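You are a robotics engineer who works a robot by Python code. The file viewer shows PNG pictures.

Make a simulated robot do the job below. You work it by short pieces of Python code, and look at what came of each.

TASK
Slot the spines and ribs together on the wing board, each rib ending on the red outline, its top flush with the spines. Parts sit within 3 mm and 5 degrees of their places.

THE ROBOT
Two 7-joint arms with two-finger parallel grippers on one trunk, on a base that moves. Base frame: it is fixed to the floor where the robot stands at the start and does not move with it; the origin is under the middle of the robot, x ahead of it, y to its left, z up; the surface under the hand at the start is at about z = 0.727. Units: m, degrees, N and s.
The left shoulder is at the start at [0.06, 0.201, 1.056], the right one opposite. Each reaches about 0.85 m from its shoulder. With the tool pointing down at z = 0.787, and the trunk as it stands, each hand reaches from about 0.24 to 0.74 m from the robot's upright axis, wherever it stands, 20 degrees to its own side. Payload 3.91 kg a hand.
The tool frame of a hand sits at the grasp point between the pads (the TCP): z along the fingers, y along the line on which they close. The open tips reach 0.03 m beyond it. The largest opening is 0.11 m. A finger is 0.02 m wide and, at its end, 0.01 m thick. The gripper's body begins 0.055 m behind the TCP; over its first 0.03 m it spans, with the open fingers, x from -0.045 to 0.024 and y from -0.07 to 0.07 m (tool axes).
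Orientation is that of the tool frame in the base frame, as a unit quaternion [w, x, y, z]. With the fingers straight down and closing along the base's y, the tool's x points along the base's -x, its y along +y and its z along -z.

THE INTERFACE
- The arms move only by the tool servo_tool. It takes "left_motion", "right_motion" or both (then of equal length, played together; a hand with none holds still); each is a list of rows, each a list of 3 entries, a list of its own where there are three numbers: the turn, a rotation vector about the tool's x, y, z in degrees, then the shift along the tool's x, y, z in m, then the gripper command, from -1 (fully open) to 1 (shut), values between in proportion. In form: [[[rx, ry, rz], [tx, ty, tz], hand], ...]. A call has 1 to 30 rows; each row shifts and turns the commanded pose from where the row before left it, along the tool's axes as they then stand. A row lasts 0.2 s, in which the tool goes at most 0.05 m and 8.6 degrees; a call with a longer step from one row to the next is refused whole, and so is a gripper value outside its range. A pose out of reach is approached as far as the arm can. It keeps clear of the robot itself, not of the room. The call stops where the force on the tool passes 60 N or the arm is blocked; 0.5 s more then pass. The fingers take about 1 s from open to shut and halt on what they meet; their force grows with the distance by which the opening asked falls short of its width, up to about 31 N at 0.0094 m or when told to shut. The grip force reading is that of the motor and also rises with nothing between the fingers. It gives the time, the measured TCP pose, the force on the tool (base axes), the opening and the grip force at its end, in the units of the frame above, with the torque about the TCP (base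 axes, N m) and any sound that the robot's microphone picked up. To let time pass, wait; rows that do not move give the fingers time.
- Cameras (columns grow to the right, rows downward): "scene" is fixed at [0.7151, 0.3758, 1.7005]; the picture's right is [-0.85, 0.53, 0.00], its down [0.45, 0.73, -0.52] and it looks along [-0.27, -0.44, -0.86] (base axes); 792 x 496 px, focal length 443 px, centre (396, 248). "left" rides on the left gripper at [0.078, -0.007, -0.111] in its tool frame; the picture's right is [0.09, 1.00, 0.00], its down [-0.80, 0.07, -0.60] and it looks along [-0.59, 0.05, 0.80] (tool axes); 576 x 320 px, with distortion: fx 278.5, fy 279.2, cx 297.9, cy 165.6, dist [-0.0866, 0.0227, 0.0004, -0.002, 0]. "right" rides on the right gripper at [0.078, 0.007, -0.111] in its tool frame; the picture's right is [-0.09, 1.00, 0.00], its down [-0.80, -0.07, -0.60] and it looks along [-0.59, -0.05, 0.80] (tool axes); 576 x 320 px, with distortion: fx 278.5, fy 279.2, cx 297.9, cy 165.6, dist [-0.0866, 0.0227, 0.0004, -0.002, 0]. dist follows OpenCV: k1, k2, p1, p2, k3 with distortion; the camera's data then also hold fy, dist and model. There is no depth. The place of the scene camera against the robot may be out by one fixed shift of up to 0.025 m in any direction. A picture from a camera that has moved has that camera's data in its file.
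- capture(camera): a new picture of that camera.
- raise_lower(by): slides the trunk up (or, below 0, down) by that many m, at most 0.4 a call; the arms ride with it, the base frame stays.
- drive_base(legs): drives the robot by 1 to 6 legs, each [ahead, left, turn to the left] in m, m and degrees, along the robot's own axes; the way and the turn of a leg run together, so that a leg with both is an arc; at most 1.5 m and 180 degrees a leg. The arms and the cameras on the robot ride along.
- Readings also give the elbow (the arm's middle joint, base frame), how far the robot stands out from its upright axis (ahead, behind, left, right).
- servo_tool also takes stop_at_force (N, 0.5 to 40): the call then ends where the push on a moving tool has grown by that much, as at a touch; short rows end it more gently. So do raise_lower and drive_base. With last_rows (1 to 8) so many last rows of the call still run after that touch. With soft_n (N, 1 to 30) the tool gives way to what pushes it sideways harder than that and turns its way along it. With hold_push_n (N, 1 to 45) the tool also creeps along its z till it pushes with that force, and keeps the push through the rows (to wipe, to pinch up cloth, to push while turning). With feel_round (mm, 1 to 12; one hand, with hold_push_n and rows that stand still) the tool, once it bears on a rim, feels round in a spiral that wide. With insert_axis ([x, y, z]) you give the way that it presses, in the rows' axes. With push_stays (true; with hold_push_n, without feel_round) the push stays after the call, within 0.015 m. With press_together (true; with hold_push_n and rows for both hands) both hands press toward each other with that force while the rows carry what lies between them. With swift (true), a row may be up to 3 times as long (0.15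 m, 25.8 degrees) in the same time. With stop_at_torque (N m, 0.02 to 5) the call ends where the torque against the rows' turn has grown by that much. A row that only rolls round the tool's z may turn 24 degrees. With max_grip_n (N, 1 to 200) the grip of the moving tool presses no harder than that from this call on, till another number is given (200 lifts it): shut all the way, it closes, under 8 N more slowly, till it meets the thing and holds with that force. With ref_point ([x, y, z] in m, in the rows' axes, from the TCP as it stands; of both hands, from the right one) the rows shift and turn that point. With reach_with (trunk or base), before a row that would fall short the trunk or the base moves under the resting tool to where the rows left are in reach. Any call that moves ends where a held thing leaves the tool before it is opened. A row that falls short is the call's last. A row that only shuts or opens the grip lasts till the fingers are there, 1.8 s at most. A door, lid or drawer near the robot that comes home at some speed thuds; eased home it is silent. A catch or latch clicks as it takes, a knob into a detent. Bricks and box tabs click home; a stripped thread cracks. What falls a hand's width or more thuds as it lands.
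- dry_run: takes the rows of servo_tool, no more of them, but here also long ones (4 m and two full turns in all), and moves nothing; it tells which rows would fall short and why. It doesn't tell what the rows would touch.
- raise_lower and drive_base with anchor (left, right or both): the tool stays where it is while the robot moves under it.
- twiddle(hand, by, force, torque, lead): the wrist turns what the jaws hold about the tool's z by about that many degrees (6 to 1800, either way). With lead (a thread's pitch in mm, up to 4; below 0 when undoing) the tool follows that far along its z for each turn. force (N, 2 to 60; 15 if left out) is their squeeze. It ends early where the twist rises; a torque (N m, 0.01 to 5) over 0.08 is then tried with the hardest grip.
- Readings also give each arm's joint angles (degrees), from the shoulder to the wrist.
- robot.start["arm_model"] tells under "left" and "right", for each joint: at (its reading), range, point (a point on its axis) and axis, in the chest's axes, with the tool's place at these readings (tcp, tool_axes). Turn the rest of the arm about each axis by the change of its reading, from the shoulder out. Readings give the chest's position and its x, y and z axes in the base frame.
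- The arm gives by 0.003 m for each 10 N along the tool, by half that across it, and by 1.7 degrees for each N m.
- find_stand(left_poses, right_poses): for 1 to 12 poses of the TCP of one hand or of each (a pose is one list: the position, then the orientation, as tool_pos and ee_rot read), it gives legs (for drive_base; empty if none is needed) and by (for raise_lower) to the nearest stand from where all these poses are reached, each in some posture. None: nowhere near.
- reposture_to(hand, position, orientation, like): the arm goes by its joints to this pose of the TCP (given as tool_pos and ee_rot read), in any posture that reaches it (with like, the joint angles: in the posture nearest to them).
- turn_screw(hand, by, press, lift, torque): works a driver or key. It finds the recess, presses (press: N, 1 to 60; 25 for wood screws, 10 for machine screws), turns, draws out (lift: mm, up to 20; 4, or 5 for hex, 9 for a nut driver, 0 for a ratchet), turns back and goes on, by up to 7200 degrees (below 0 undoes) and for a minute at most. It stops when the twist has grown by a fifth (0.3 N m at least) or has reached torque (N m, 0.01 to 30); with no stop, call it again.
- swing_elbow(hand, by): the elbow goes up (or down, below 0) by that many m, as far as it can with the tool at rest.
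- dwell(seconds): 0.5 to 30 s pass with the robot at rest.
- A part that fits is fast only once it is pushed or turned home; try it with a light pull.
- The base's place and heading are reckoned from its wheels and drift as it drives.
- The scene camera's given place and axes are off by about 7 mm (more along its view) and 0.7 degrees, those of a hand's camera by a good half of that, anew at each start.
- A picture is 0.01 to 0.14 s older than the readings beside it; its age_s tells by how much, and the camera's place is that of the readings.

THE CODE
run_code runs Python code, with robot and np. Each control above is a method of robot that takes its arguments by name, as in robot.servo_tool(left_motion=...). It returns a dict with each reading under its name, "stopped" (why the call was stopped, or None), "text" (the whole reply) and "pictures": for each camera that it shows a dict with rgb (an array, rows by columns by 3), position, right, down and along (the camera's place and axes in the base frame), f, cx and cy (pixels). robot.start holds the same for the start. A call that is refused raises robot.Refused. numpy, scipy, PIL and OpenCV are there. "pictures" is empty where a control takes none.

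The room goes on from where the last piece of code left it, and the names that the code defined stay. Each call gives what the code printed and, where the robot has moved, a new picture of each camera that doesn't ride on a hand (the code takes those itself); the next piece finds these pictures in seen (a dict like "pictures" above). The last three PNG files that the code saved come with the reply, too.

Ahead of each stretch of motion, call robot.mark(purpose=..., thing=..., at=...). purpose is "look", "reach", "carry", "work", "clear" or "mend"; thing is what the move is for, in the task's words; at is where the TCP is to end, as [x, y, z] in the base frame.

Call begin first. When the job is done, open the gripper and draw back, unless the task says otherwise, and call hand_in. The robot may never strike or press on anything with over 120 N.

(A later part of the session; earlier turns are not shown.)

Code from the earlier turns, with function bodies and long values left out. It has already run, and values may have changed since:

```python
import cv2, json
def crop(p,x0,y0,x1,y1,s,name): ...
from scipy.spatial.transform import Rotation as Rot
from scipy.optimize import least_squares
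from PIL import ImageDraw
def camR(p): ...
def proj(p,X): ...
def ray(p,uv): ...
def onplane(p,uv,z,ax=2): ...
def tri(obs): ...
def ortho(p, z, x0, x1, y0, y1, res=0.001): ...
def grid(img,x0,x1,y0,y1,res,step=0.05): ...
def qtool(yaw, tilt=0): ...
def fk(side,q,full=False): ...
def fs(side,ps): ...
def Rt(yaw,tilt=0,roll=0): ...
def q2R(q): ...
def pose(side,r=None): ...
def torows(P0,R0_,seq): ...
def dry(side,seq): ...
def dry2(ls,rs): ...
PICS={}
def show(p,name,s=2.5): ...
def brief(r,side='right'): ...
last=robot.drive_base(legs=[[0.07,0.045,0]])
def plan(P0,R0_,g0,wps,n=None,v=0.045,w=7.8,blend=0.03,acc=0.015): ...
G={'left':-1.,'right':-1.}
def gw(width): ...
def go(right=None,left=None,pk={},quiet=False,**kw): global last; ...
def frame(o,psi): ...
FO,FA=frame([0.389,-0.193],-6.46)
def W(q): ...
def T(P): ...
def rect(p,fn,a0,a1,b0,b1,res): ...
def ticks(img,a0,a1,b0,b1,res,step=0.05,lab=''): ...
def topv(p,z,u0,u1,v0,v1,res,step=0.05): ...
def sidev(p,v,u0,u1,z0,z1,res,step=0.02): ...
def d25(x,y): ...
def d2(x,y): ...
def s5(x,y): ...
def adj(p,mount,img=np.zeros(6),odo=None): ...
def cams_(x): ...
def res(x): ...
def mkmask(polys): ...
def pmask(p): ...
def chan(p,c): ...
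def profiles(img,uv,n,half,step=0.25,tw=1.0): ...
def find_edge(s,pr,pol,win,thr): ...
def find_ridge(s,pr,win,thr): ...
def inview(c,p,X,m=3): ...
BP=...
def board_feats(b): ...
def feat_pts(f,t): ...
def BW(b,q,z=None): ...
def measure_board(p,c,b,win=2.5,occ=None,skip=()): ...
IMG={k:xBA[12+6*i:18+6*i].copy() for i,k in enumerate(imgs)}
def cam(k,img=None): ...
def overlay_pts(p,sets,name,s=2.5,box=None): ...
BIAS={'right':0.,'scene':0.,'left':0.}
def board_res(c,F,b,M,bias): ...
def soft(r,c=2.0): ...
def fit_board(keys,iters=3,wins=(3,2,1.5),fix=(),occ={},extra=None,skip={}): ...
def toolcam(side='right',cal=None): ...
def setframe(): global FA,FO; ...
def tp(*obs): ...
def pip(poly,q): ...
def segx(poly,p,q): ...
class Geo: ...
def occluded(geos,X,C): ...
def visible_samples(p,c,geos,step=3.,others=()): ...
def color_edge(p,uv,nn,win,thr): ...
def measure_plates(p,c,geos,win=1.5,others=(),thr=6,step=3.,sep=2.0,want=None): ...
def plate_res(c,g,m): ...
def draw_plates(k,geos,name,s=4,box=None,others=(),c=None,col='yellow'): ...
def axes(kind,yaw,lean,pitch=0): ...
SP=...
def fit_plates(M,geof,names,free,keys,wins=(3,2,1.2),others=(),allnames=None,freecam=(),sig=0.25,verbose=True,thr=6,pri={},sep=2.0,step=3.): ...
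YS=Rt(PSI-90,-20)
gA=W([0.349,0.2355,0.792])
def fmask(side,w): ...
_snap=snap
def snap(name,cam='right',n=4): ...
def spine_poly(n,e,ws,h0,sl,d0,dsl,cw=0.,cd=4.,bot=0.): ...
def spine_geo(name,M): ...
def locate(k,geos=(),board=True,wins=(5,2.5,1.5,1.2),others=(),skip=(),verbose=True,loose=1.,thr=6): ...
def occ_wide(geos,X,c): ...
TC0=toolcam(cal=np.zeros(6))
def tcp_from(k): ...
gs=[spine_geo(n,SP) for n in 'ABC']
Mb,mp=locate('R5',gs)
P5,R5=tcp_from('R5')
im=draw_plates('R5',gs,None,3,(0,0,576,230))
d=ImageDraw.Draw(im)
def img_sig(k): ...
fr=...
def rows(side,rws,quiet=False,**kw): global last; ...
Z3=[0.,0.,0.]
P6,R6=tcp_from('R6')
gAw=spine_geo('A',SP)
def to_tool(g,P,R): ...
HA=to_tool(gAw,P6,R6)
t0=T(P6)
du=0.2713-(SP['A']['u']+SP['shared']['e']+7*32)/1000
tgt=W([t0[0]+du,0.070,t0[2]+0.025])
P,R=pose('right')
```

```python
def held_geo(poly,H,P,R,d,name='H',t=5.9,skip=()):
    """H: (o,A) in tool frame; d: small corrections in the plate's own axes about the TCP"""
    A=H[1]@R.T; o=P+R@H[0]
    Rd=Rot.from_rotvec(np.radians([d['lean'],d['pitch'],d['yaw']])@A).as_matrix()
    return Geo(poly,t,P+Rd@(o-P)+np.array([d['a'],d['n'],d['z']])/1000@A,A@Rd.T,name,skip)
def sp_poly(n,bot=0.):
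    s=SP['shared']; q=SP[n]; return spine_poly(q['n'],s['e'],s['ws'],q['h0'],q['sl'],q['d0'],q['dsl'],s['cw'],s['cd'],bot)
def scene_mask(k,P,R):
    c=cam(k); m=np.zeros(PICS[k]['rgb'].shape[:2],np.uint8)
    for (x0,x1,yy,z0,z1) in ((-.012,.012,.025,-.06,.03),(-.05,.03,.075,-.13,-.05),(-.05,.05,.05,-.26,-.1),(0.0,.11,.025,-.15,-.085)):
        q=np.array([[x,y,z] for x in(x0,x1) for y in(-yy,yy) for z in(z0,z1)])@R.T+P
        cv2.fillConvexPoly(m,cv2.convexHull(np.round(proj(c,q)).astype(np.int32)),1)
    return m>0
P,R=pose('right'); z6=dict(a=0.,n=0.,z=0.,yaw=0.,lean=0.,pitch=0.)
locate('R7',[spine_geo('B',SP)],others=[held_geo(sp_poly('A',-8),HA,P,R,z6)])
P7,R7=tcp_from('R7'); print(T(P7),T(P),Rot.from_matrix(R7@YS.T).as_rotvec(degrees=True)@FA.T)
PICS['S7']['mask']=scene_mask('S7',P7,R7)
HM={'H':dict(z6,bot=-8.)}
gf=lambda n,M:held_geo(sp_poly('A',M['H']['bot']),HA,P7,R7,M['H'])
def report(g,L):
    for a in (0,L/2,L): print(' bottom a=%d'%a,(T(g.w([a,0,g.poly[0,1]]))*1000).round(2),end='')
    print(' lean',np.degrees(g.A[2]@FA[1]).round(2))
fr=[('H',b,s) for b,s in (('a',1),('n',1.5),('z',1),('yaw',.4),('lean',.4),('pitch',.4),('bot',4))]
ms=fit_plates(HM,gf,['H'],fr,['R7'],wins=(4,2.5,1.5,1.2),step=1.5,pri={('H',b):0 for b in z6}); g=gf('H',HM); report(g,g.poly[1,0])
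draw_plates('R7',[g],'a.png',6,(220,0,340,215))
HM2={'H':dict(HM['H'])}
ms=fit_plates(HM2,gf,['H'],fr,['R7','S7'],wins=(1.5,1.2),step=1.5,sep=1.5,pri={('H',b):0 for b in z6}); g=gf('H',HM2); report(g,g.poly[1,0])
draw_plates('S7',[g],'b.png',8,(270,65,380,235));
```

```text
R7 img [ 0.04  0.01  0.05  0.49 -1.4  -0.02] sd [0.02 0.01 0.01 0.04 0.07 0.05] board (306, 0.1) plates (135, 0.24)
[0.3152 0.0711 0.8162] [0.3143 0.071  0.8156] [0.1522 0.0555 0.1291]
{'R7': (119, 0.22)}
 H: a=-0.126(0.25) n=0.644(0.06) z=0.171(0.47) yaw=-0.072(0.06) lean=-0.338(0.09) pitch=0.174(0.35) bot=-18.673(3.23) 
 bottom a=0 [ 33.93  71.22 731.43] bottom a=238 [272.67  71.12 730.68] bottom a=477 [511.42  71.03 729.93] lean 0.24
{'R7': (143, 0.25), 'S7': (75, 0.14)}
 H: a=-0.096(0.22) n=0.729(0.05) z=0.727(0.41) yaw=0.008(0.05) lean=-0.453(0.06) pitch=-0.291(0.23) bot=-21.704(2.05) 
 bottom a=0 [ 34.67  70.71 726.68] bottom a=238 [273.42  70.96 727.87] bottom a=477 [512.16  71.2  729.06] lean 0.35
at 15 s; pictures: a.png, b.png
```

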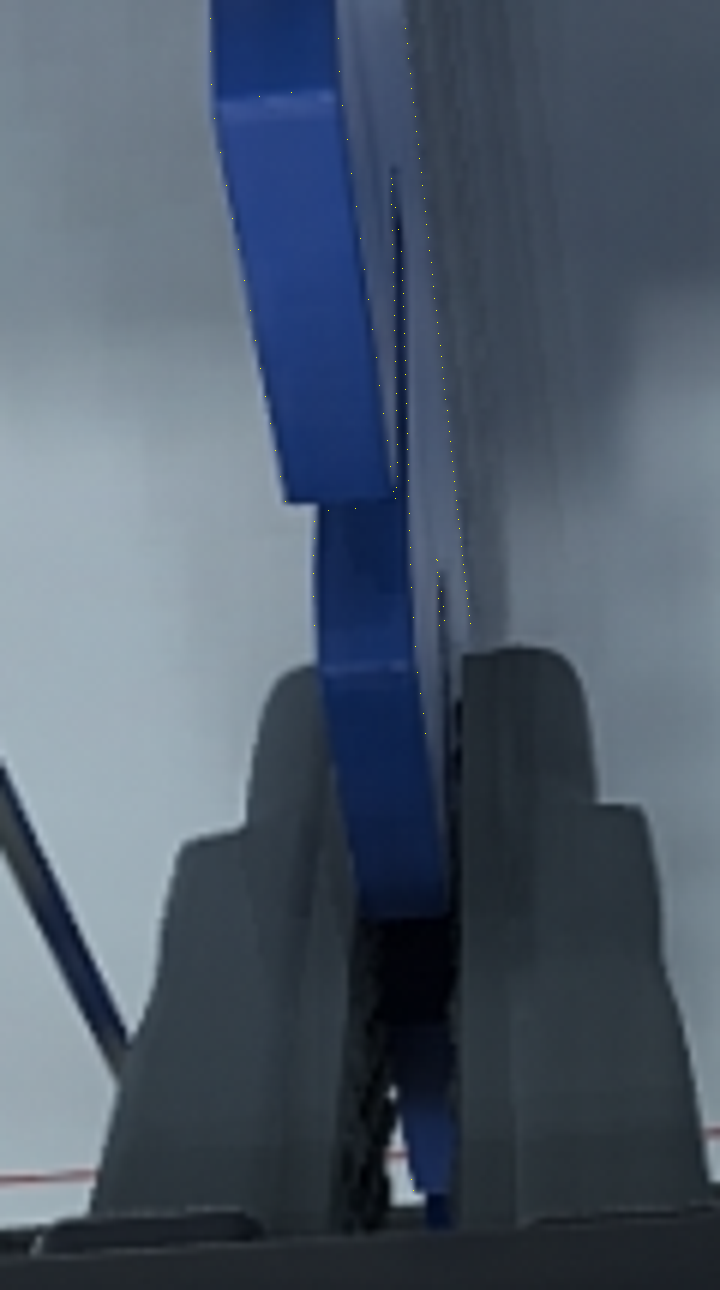

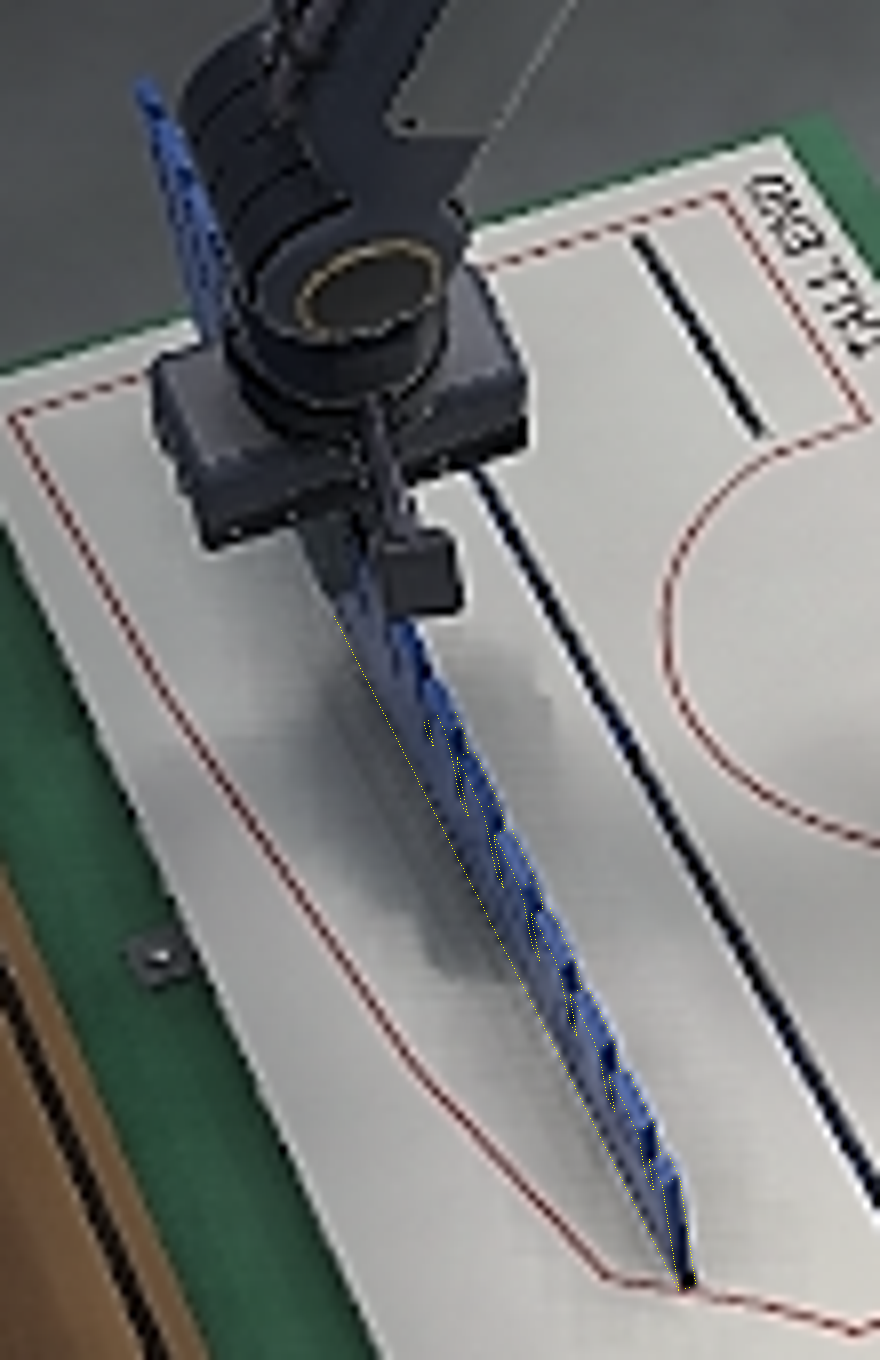

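```python
crop(PICS['L5'],455,0,540,50,14,'a.png')
crop(PICS['L4'],425,70,510,115,14,'b.png')
HM={'H':dict(z6,bot=-8.)}
fr=[('H',b,s) for b,s in (('a',1),('n',1.5),('z',1),('yaw',.4),('lean',.4),('pitch',.2))]
ms=fit_plates(HM,gf,['H'],fr,['R7'],wins=(4,2.5,1.5,1.2),step=1.5,pri={('H',b):0 for b in z6}); g=gf('H',HM); report(g,g.poly[1,0])
im=draw_plates('R7',[g],None,8,(240,0,320,130)); im.save('c.png')
print((gf('H',HM).A@R7).round(4), ((gf('H',HM).o-P7)@R7))
```

```text
{'R7': (114, 0.24)}
 H: a=-0.041(0.24) n=0.670(0.06) z=0.072(0.42) yaw=-0.037(0.06) lean=-0.078(0.05) pitch=0.095(0.19) 
 bottom a=0 [ 34.15  71.45 741.62] bottom a=238 [272.89  71.51 741.2 ] bottom a=477 [511.64  71.56 740.78] lean -0.02
[[-0.9394 -0.002   0.3428]
 [-0.0011  1.      0.0028]
 [-0.3428  0.0022 -0.9394]] [ 0.2869  0.0008 -0.0333]
at 15 s; pictures: a.png, b.png, c.png
```

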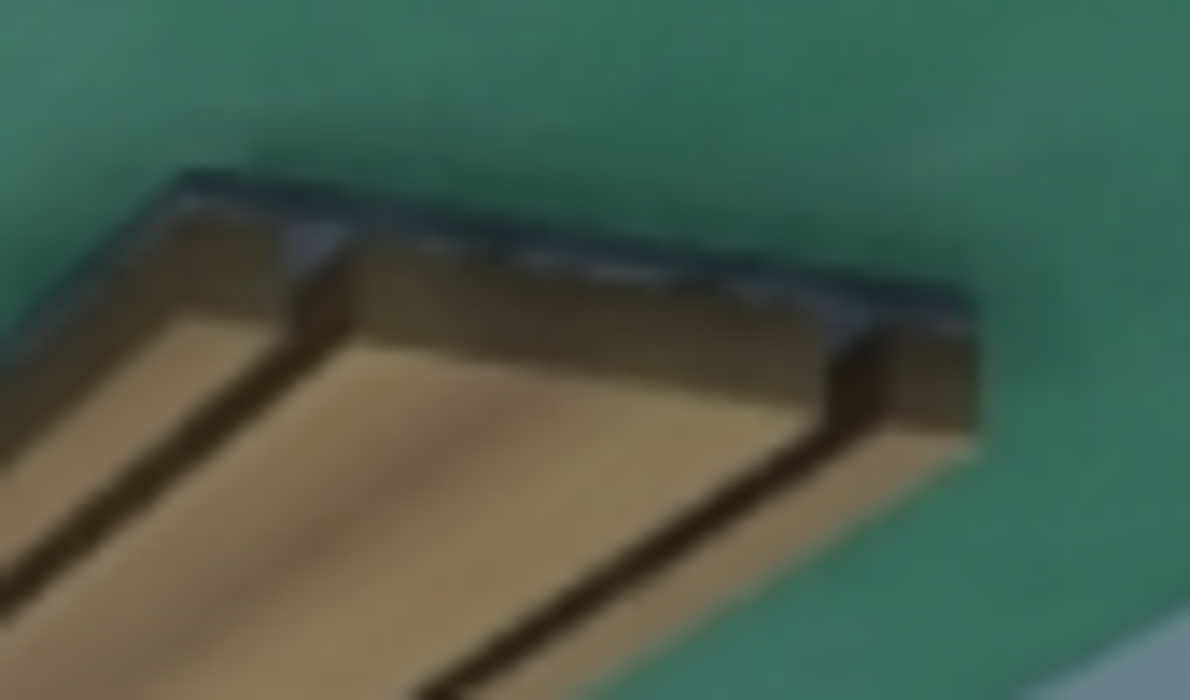

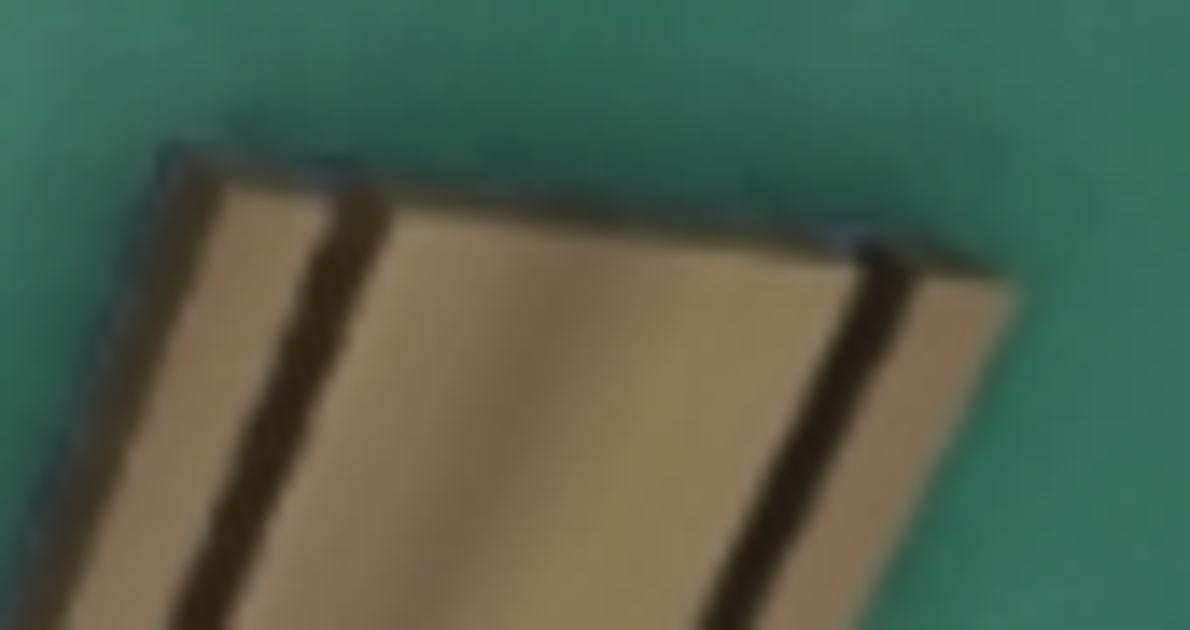

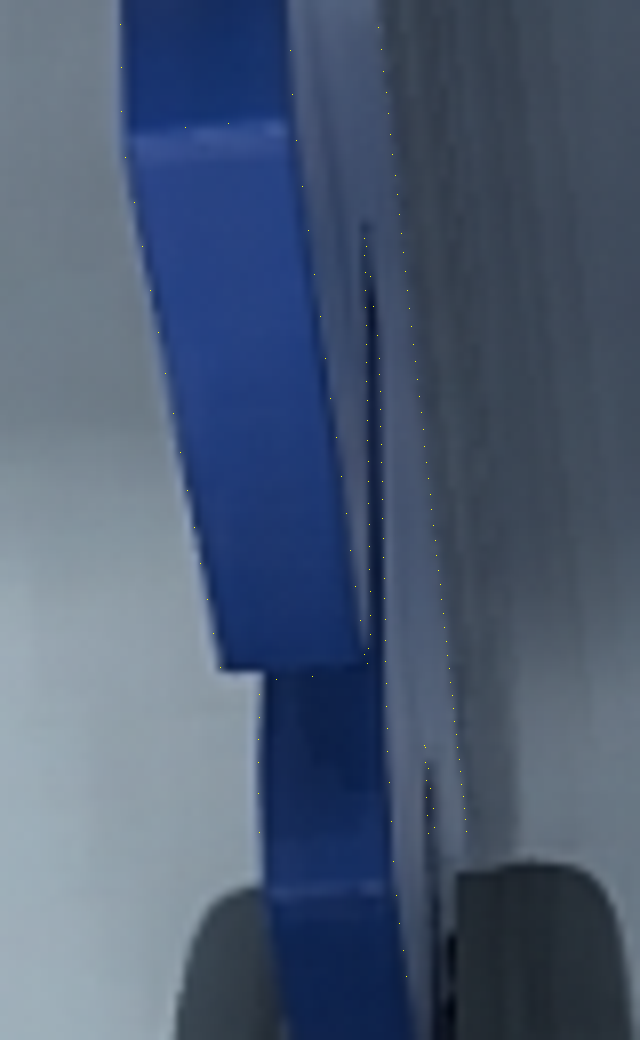

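```python
def nudge_rows(steps,g=None,side='right'):
    """steps: list of (du,dv,dz mm[, rot about u,v,z deg]) in board axes"""
    R=pose(side)[1]; out=[]
    for s in steps:
        d=np.array(s[:3],float)/1000@FA; rv=np.array(s[3:6],float)@FA if len(s)>=6 else np.zeros(3)
        out.append([[float(a) for a in R.T@rv],[float(a) for a in R.T@d],float(G[side] if g is None else g)])
    return out
rows('right',nudge_rows([(-1.55,-1.35,-3),(0,0,-2)]))
snap('R8'); P,R=pose('right')
g7=gf('H',HM); HA2=to_tool(g7,P7,R7)
def check_held(k,poly,H,statics,fit=True,pri=(.5,.5,.5,.15,.15,.15)):
    P,R=pose('right')
    locate(k,statics,others=[held_geo(poly,H,P,R,z6)])
    P1,R1=tcp_from(k); M={'H':dict(z6)}; f=lambda n,M:held_geo(poly,H,P1,R1,M['H'])
    if fit: fit_plates(M,f,['H'],[('H',b,s) for b,s in zip(z6,pri)],[k],wins=(2,1.2),step=1.5,pri={('H',b):0 for b in z6})
    g=f('H',M); print('tcp',(T(P1)*1000).round(2),'read',(T(P)*1000).round(1)); return g,P1,R1
g,P8,R8=check_held('R8',sp_poly('A',-12),HA2,[spine_geo('B',SP)]); report(g,g.poly[1,0])
print('moved',((T(P8)-T(P7))*1000).round(2),Rot.from_matrix(R8@R7.T).as_rotvec(degrees=True)@FA.T)
im=draw_plates('R8',[g],None,8,(240,0,320,130)); im.save('c.png')
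```

```text
t 16.1 stopped None right [0.4308, -0.5049, 0.811] [0.116, 0.733, 0.658, -0.129] F [0.1, 0.6, -1.6] T [-0.03, -0.04, -0.01] w 0.0056 gf 31.1 chest [0.0726, 0.0452, 1.056] base [0.0769, 0.0466, 0.0]
R8 img [ 0.03  0.03 -0.03 -0.12 -1.06  1.7 ] sd [0.02 0.01 0.01 0.04 0.07 0.05] board (275, 0.1) plates (137, 0.3)
{'R8': (115, 0.19)}
 H: a=-0.017(0.19) n=-0.015(0.06) z=-0.007(0.33) yaw=-0.009(0.05) lean=-0.063(0.05) pitch=0.043(0.14) 
tcp [313.53  70.12 811.19] read [313.8  69.4 811. ]
 bottom a=0 [ 32.41  70.33 732.83] bottom a=238 [271.15  70.34 732.2 ] bottom a=477 [509.9   70.34 731.57] lean 0.1
moved [-1.65 -0.99 -5.02] [-0.0635  0.007  -0.0024]
at 16 s; pictures: scene, c.png
```

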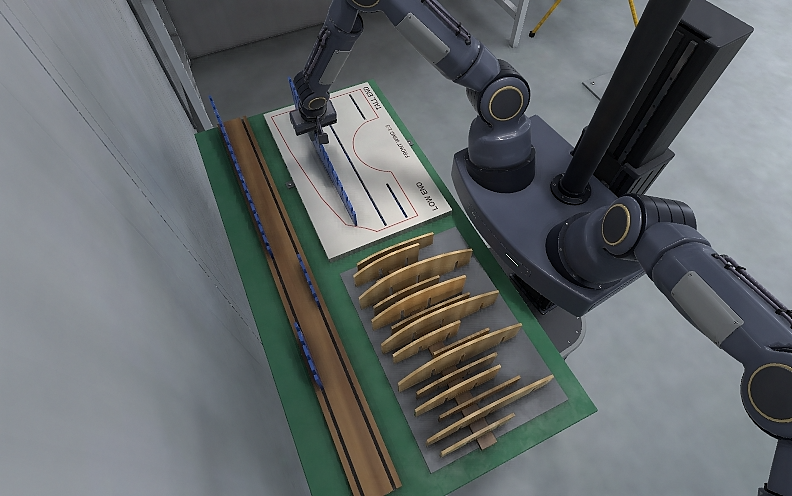

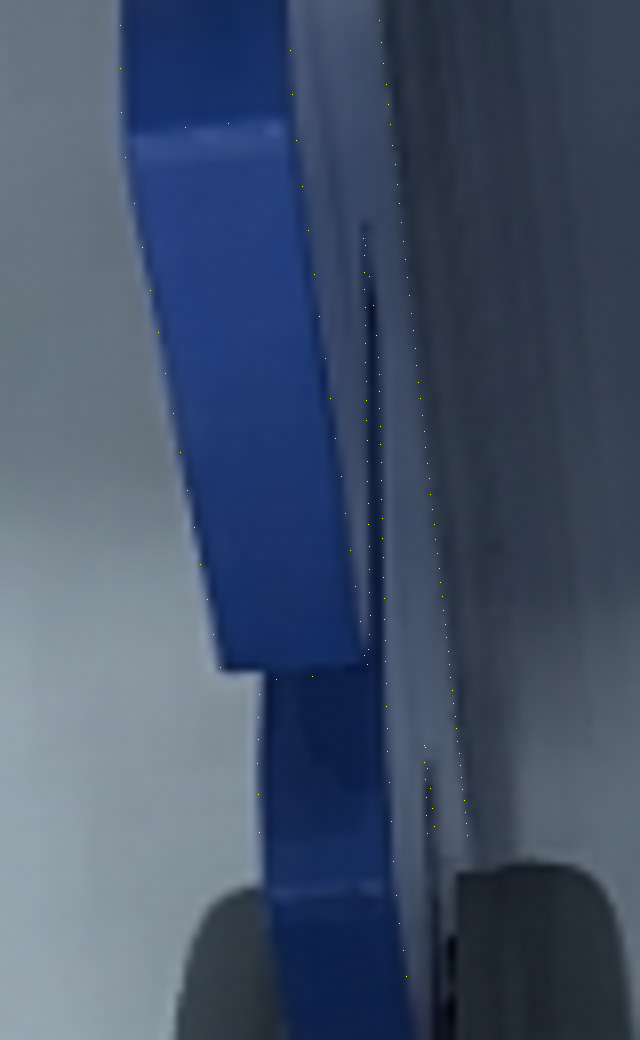

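```python
rows('right',nudge_rows([(0.15,-0.38,-0.7)]+[(0,0,-2.)]*9),stop_at_force=6)
print(last['text'][:200]); snap('R9')
g,P9,R9=check_held('R9',sp_poly('A',-12),HA2,[spine_geo('B',SP)]); report(g,g.poly[1,0])
show(PICS['R9'],'a.png',2)
```

```text
t 18.5 stopped stopped in row 10 (right hand): the force on the tool changed by as much as was asked; the commanded pose now lies on the row's line, as far along as the tool got right [0.429, -0.5052, 0.7976] [0.116, 0.733, 0.657, -0.128] F [0.3, 0.1, -0.9] T [-0.04, -0.04, 0.02] w 0.0056 gf 30.3 chest [0.0726, 0.0452, 1.0559] base [0.0769, 0.0466, 0.0]
time: 18.5
left_tool_pos: [0.468, 0.5694, 0.9494]
left_ee_rot: [0.281, 0.673, 0.606, -0.316]
left_contact_force: [0.3, 1.0, -0.7]
left_wrist_torque: [0.01, 0.0, 0.0]
left_gripper_width: 0.1101
left_gr
R9 img [-0.01  0.13 -0.02  0.2  -1.62  1.09] sd [0.03 0.01 0.01 0.04 0.07 0.04] board (241, 0.1) plates (113, 0.19)
{'R9': (114, 0.26)}
 H: a=0.074(0.19) n=-0.004(0.06) z=0.031(0.33) yaw=-0.058(0.06) lean=-0.188(0.05) pitch=0.009(0.14) 
tcp [314.39  69.14 798.51] read [314.3  67.7 797.6]
 bottom a=0 [ 33.45  69.87 719.87] bottom a=238 [272.19  69.41 719.52] bottom a=477 [510.94  68.96 719.17] lean 0.12
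at 19 s; pictures: scene, a.png
```

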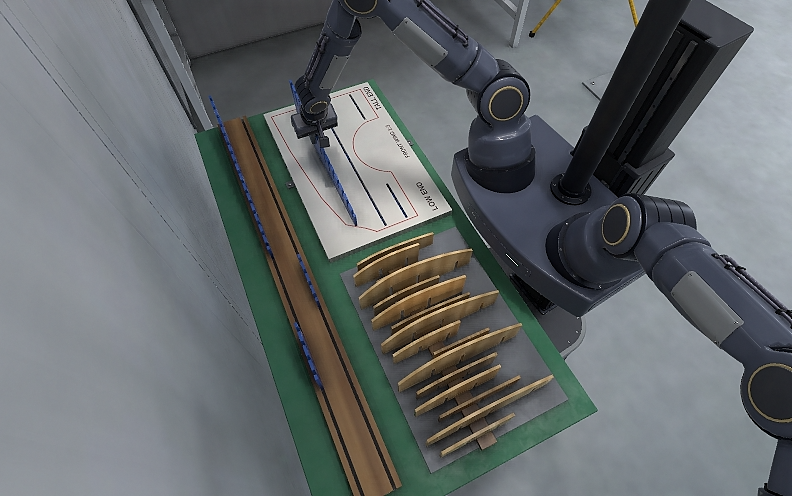

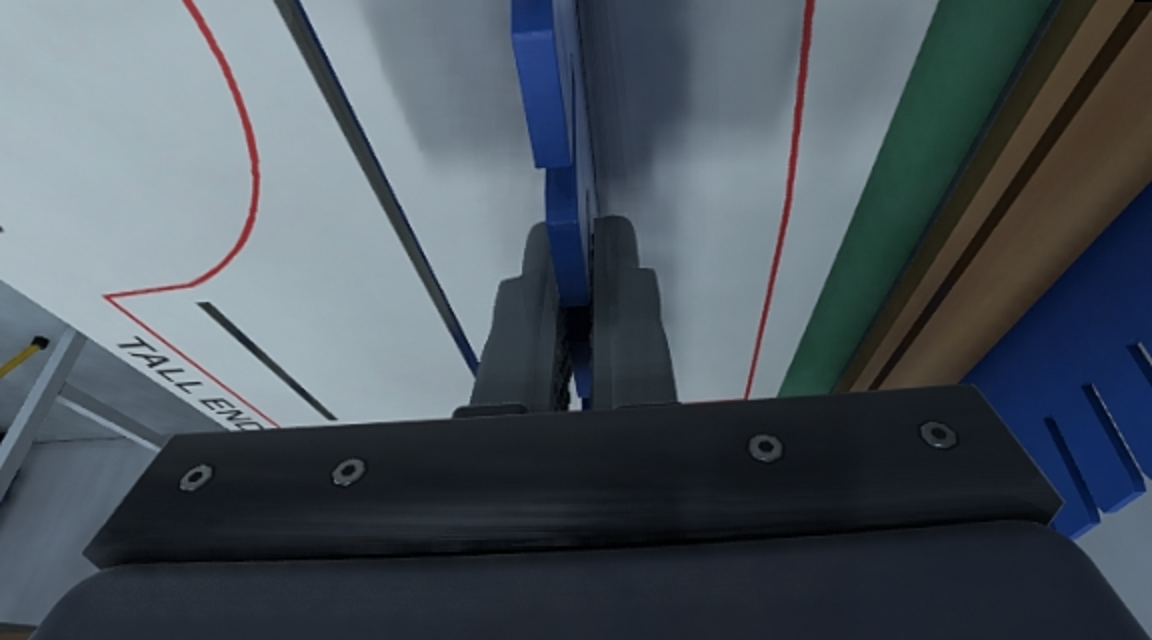

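```python
CUR={}
def cur(side='right'):
    if side=='right' and CUR.get('t')==last['time']: return CUR['P'],CUR['R']
    return pose(side)
def setcur(P,R): CUR.update(t=last['time'],P=np.array(P),R=np.array(R))
def go(wps,pre=None,post=None,pk={},quiet=False,**kw):
    global last
    P,R=cur(); g0=G['right'] if pre is None else pre
    seq=plan(P,R,g0,wps,**pk); rws=torows(P,R,seq)
    if pre is not None: rws=[[Z3,Z3,float(pre)]]+rws
    if post is not None: rws=rws+[[Z3,Z3,float(post)]]
    d=robot.dry_run(right_motion=rws)['text']
    if 'every row is in reach' not in d: raise RuntimeError(d)
    last=robot.servo_tool(right_motion=rws,**kw); G['right']=rws[-1][2]
    P,R=pose('right')
    if not quiet: brief(last); print('  rows',len(rws),'err mm',np.round((P-seq[-1][0])@FA.T*1000,1),'deg',np.round(Rot.from_matrix(R@seq[-1][1].T).as_rotvec(degrees=True)@FA.T,2),last['right_joint angles'])
    return last
setcur(P9,R9)
# the placed spine, for later views
PL={'shared':SP['shared'],'A':dict(SP['A'],u=32.6,v=70.,yaw=0.,lean=0.,z=731.5)}
def placed_spine(name,M):
    s=M['shared']; q=M[name]; bot=BP['z']-q['z']
    return Geo(spine_poly(q['n'],s['e'],s['ws'],q['h0'],q['sl'],q['d0'],q['dsl'],s['cw'],s['cd'],bot),s['t'],W([q['u']/1000,q['v']/1000,q['z']/1000]),axes('u',q['yaw'],q['lean'],q.get('pitch',0)),name,skip=(0,))
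gB=W([0.339,0.2950,0.792]); o=gw(0.036)
robot.mark(purpose='reach',thing='second long spine',at=gB.tolist())
go([(P9+[0,0,0.085],YS,o),(gB+[0,0,0.085],YS,o),(gB,YS,o)],pre=o,pk=dict(blend=0.03))
snap('R10'); locate('R10',[spine_geo('B',SP),placed_spine('A',PL)]); P,R=tcp_from('R10'); print(T(P),Rot.from_matrix(R@YS.T).as_rotvec(degrees=True)@FA.T)
draw_plates('R10',[spine_geo('B',SP),placed_spine('A',PL)],'a.png',3,(0,0,576,230));
```

```text
t 22.2 stopped None right [0.6517, -0.5543, 0.7909] [0.116, 0.733, 0.657, -0.128] F [0.7, 1.2, -0.1] T [0.01, 0.01, -0.01] w 0.0355 gf 0.0 chest [0.073, 0.0452, 1.056] base [0.0769, 0.0466, 0.0]
  rows 13 err mm [-0.3 -0.6 -1.1] deg [0.11 0.09 0.04] [27.9, 70.5, -16.9, 33.2, -22.0, 58.8, 74.4]
R10 img [ 0.07  0.05 -0.09  0.98 -0.42  0.02] sd [0.04 0.04 0.03 0.06 0.16 0.18] board (77, 0.24) plates (201, 0.35)
[0.3379 0.2954 0.7919] [0.0667 0.0014 0.0167]
at 22 s; pictures: scene, a.png
```

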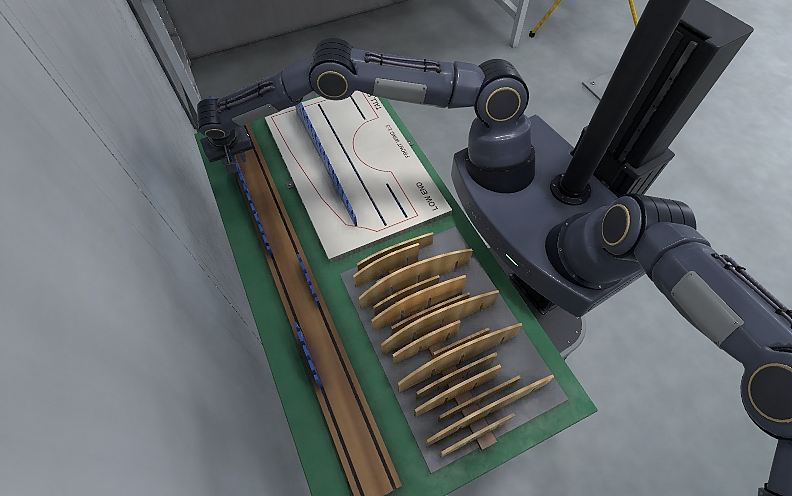

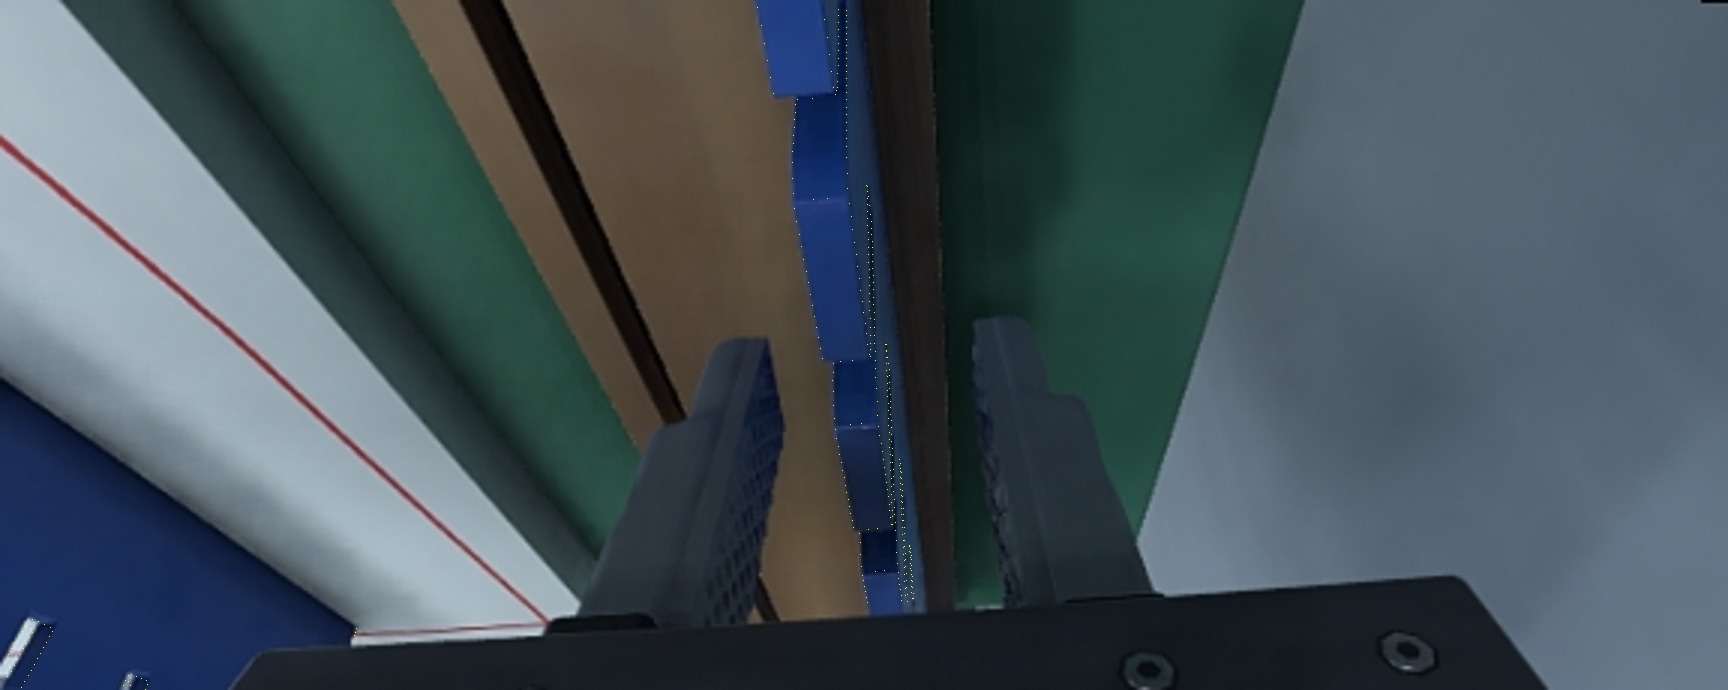

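```python
g8=held_geo(sp_poly('A',-12),HA2,np.zeros(3),np.eye(3),dict(z6,n=-0.015,yaw=-0.009,lean=-0.063))
N0=g8.A[1].copy(); D0n=float(g8.o@N0); print(N0,D0n)
def make_H(g,P,R):
    o,A=to_tool(g,P,R); s=np.sign(A[1]@N0); n=N0*s
    a=A[0]-n*(A[0]@n); a/=np.linalg.norm(a); A2=np.array([a,n,np.cross(a,n)])
    return o+N0*(D0n-o@N0),A2
def tcp_for(H,o,A):
    R=A.T@H[1]; return o-R@H[0],R
rows('right',[[Z3,Z3,1.]])
snap('R11'); locate('R11',[],others=[spine_geo('B',SP),placed_spine('A',PL)]); P11,R11=tcp_from('R11'); print(T(P11))
HB=make_H(spine_geo('B',SP),P11,R11)
M={'H':dict(z6)}; f=lambda n,M:held_geo(sp_poly('B',-12),HB,P11,R11,M['H'])
fit_plates(M,f,['H'],[('H',b,s) for b,s in zip(z6,(1,.3,1,.15,.15,.1))],['R11'],wins=(4,2,1.2),step=1.5,pri={('H',b):0 for b in z6})
draw_plates('R11',[f('H',M),placed_spine('A',PL)],'a.png',3,(0,0,576,230));
```

```text
[-0.0009  1.      0.0039] 0.0003588655702936795
t 23.4 stopped None right [0.6521, -0.5542, 0.7909] [0.117, 0.733, 0.657, -0.13] F [-0.6, 1.2, -0.4] T [0.02, 0.07, 0.0] w 0.0059 gf 31.2 chest [0.073, 0.0452, 1.056] base [0.0769, 0.0466, 0.0]
R11 img [-0.1  -0.05  0.09 -0.29 -0.51  0.1 ] sd [0.05 0.08 0.06 0.35 0.58 0.4 ] board (88, 0.11) plates (0, 0)
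[0.3386 0.2945 0.7915]
{'R11': (134, 0.22)}
 H: a=-0.113(0.24) n=0.040(0.06) z=0.727(0.29) yaw=-0.042(0.05) lean=-0.206(0.04) pitch=-0.013(0.10)
at 23 s; pictures: scene, a.png
```

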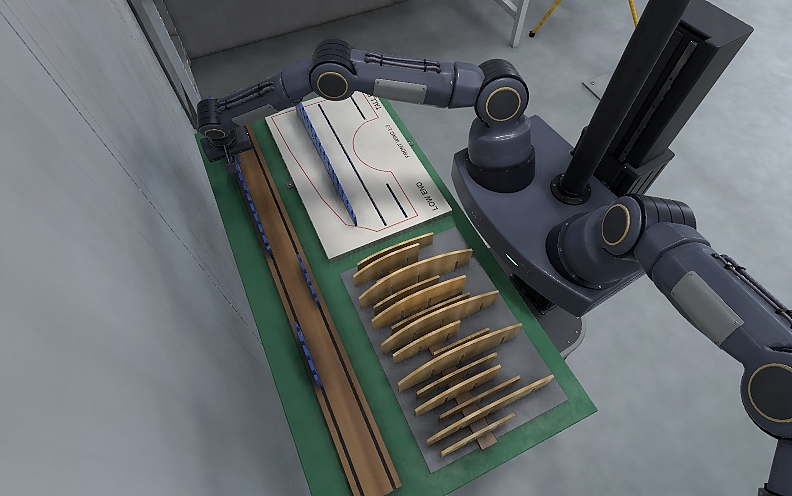

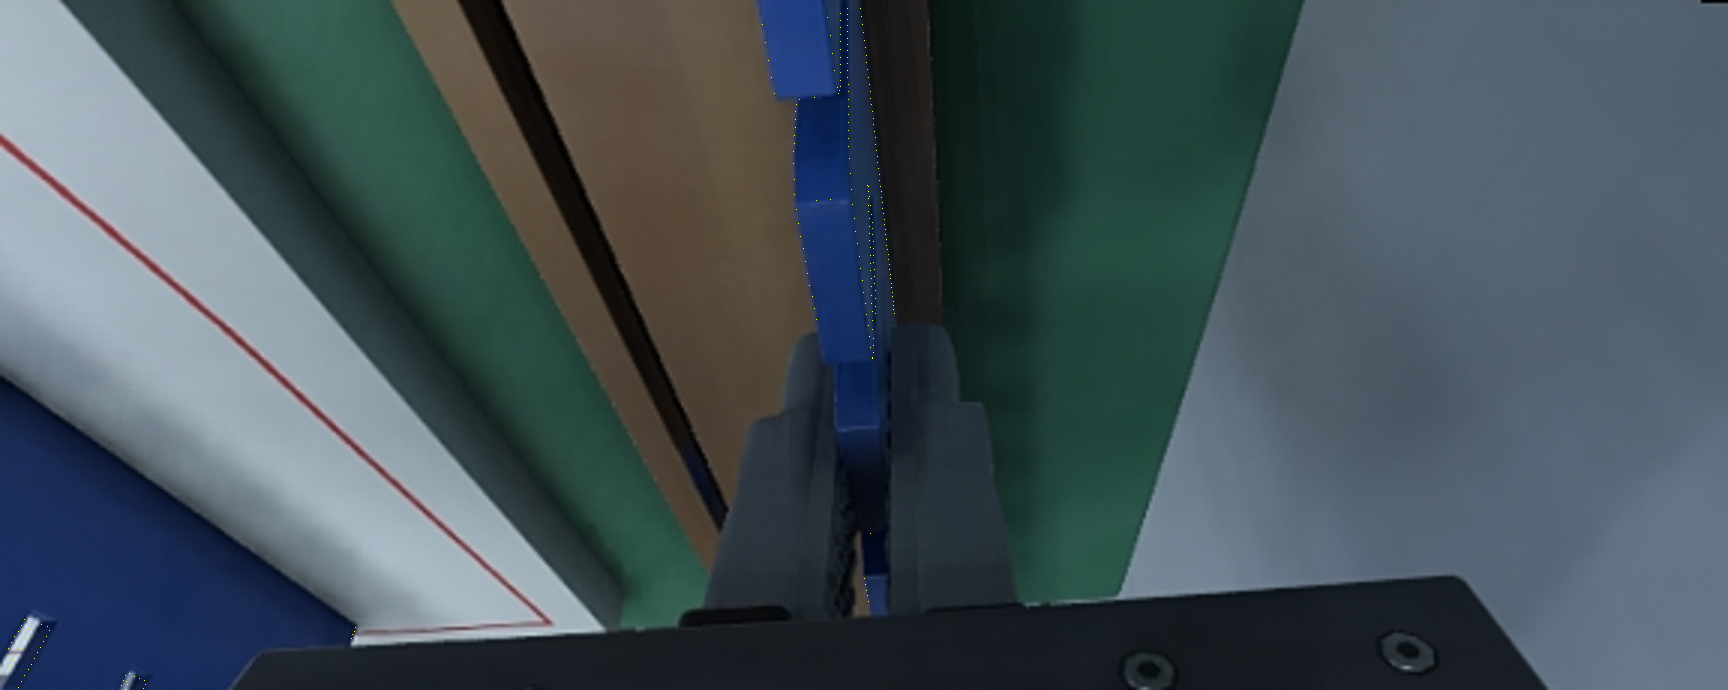

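```python
HB=to_tool(held_geo(sp_poly('B',-12),HB,P11,R11,dict(z6,a=-0.113,z=0.727)),P11,R11)
Pt,Rt_=tcp_for(HB,W([0.0006,0,0.7455]),axes('u',0,0)); print(T(Pt),Rot.from_matrix(Rt_@YS.T).as_rotvec(degrees=True)@FA.T)
setcur(P11,R11)
robot.mark(purpose='carry',thing='second long spine',at=(Pt-[0,0,0.014]).tolist())
t1=T(P11); t2=T(Pt)
go([(W([t1[0]-0.003,t1[1],0.85]),R11,1),(W([t1[0]-0.02,t1[1]-0.08,0.955]),Rt_,1),(W([t2[0],t2[1],0.96]),Rt_,1),(Pt,Rt_,1)],pk=dict(v=0.04,acc=0.012,blend=[0.03,0.04,0.03]))
snap('R12')
g,P12,R12=check_held('R12',sp_poly('B',-12),HB,[],pri=(.5,.3,.5,.1,.1,.1)); report(g,g.poly[1,0])
draw_plates('R12',[g,placed_spine('A',PL)],'a.png',3,(0,0,576,230));
```

```text
[ 0.2982 -0.0004  0.8123] [ 0.1914 -0.1831  0.1252]
t 27.2 stopped None right [0.3662, -0.4808, 0.812] [0.117, 0.733, 0.658, -0.129] F [0.6, 0.2, -1.6] T [0.04, 0.0, -0.02] w 0.0059 gf 31.3 chest [0.0737, 0.0458, 1.0564] base [0.0769, 0.0466, 0.0]
  rows 17 err mm [-1.3  2.9 -0.3] deg [-0.09  0.13  0.  ] [19.5, 35.0, -35.0, 114.2, -51.3, 12.3, 100.5]
R12 img [ 0.07  0.06 -0.05  0.55 -0.41  0.25] sd [0.03 0.02 0.02 0.08 0.12 0.05] board (250, 0.11) plates (0, 0)
{'R12': (136, 0.24)}
 H: a=0.336(0.24) n=-0.035(0.06) z=-0.014(0.31) yaw=-0.066(0.04) lean=-0.150(0.04) pitch=-0.019(0.10) 
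tcp [297.32   3.   811.78] read [296.9   2.6 812. ]
 bottom a=0 [ -0.01   3.48 733.17] bottom a=254 [254.73   3.06 732.99] bottom a=509 [509.48   2.63 732.81] lean 0.24
at 27 s; pictures: scene, a.png
```

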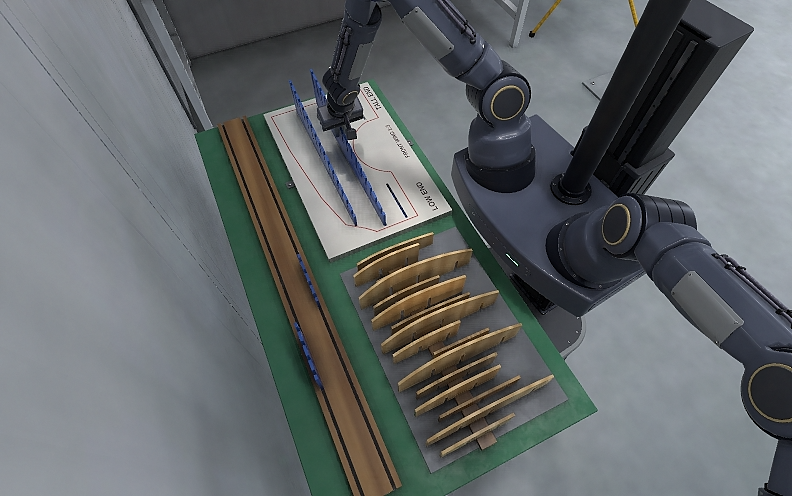

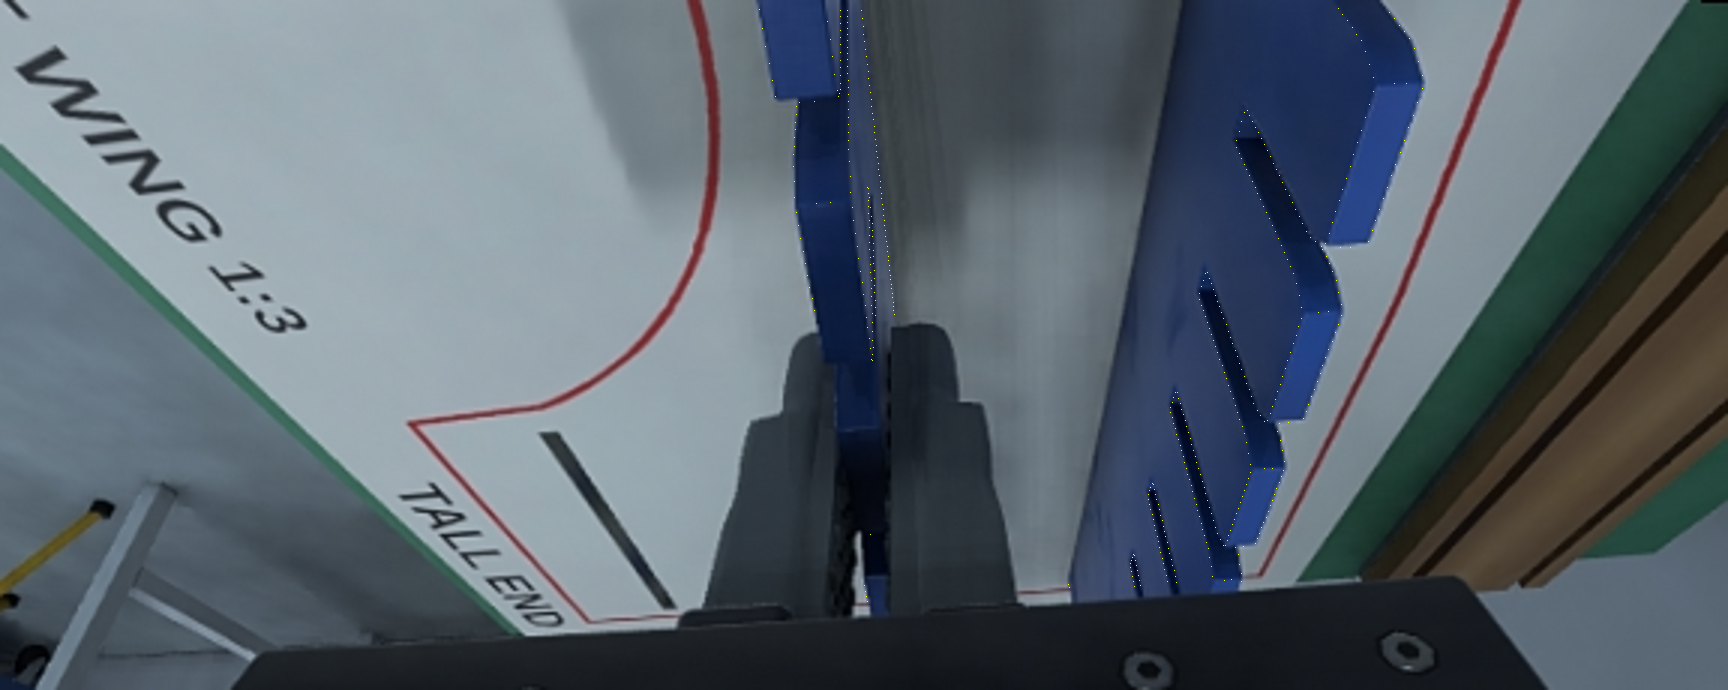

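```python
def delta_rows(P0,R0_,P1,R1,g=None):
    return torows(P0,R0_,[(P1,R1,G['right'] if g is None else g)])
HB2=to_tool(held_geo(sp_poly('B',-12),HB,P12,R12,dict(z6,a=0.2,n=-0.02,yaw=-0.04,lean=-0.1)),P12,R12)
Pt,Rt_=tcp_for(HB2,W([0.0006,0,0.7437]),axes('u',0,0)); print((T(Pt)-T(P12))*1000,Rot.from_matrix(Rt_@R12.T).as_rotvec(degrees=True)@FA.T)
rows('right',delta_rows(P12,R12,Pt,Rt_))
snap('R13')
g,P13,R13=check_held('R13',sp_poly('B',-12),HB2,[],pri=(.5,.3,.5,.1,.1,.1)); report(g,g.poly[1,0])
report(held_geo(sp_poly('B',-12),HB2,P13,R13,z6),g.poly[1,0])
im=draw_plates('R13',[g],None,8,(240,0,320,130)); im.save('c.png')
```

```text
[ 0.6944 -3.335  -1.2739] [ 0.1929 -0.0606  0.0698]
t 27.6 stopped None right [0.363, -0.4804, 0.81] [0.117, 0.733, 0.658, -0.13] F [-0.2, -0.9, -1.2] T [0.0, 0.01, -0.01] w 0.0059 gf 32.0 chest [0.0736, 0.0458, 1.0564] base [0.0769, 0.0466, 0.0]
R13 img [-0.04  0.13  0.03  0.52 -1.55  0.03] sd [0.02 0.02 0.02 0.08 0.12 0.05] board (246, 0.11) plates (0, 0)
{'R13': (137, 0.13)}
 H: a=0.095(0.22) n=0.081(0.05) z=-0.079(0.30) yaw=0.073(0.04) lean=0.190(0.04) pitch=-0.001(0.10) 
tcp [296.9   -0.9  811.18] read [296.9  -0.7 810. ]
 bottom a=0 [ -0.53  -0.65 732.71] bottom a=254 [254.21  -0.58 732.36] bottom a=509 [508.96  -0.51 732.  ] lean 0.06
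 bottom a=0 [ -0.63  -0.61 732.8 ] bottom a=254 [254.12  -0.87 732.44] bottom a=509 [508.86  -1.12 732.08] lean 0.25
at 28 s; pictures: scene, c.png
```

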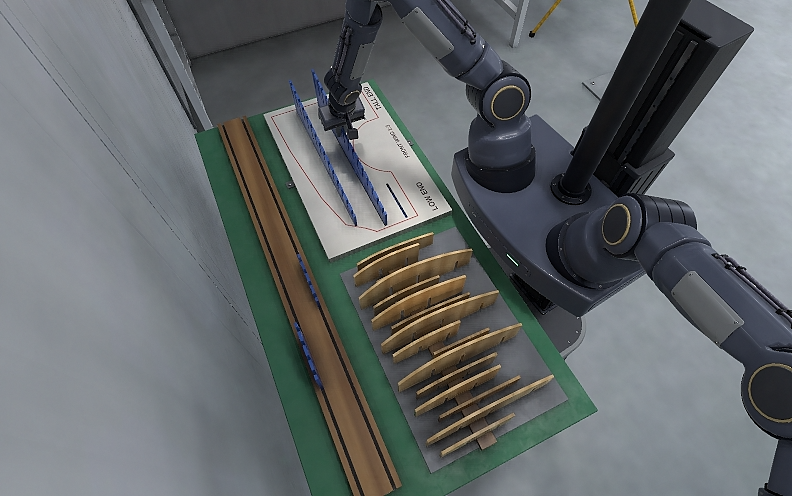

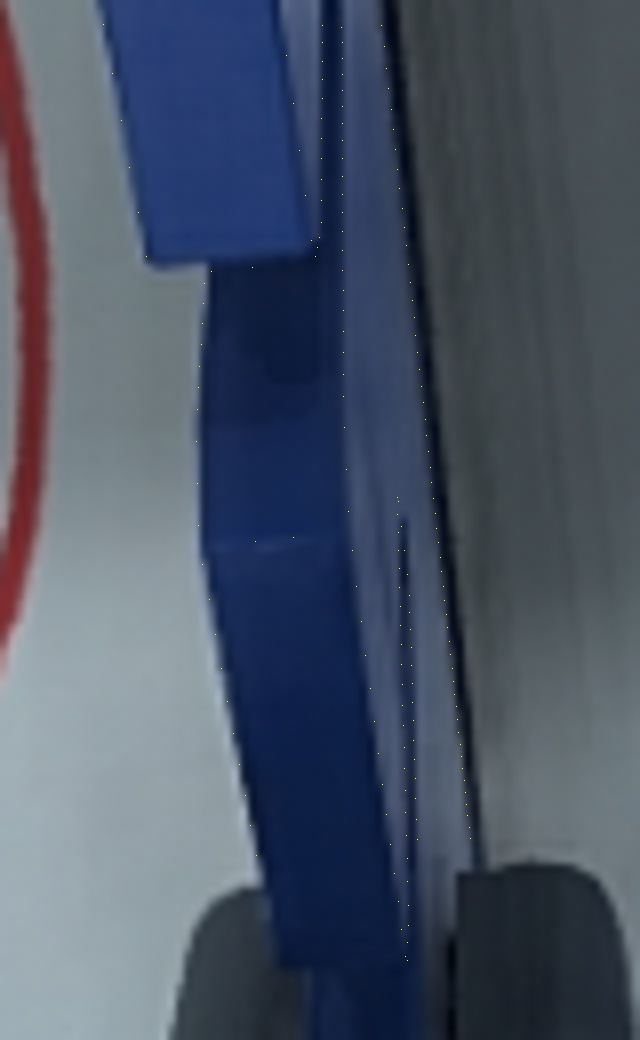

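```python
rows('right',nudge_rows([(1.1,0.65,-0.5)]+[(0,0,-2.)]*9),stop_at_force=6)
snap('R14')
g,P14,R14=check_held('R14',sp_poly('B',-2),HB2,[],pri=(.5,.3,.5,.1,.1,.1)); report(g,g.poly[1,0])
```

```text
t 29.6 stopped stopped in row 8 (right hand): the force on the tool changed by as much as was asked; the commanded pose now lies on the row's line, as far along as the tool got right [0.3619, -0.4813, 0.8051] [0.122, 0.733, 0.657, -0.129] F [1.0, 3.0, -0.6] T [-0.16, -0.1, -0.07] w 0.0059 gf 31.0 chest [0.0738, 0.0463, 1.0564] base [0.0769, 0.0466, 0.0]
R14 img [-0.09  0.08  0.06 -0.11  0.03  0.6 ] sd [0.03 0.02 0.02 0.08 0.12 0.05] board (226, 0.11) plates (0, 0)
{'R14': (135, 0.18)}
 H: a=-0.145(0.19) n=0.099(0.05) z=-0.196(0.23) yaw=0.041(0.04) lean=0.220(0.04) pitch=-0.016(0.10) 
tcp [297.96  -0.87 804.99] read [297.9  -1.6 805.1]
 bottom a=0 [  0.81  -0.08 734.24] bottom a=254 [255.55   0.02 735.74] bottom a=509 [510.29   0.13 737.24] lean -0.39
at 30 s; pictures: scene
```

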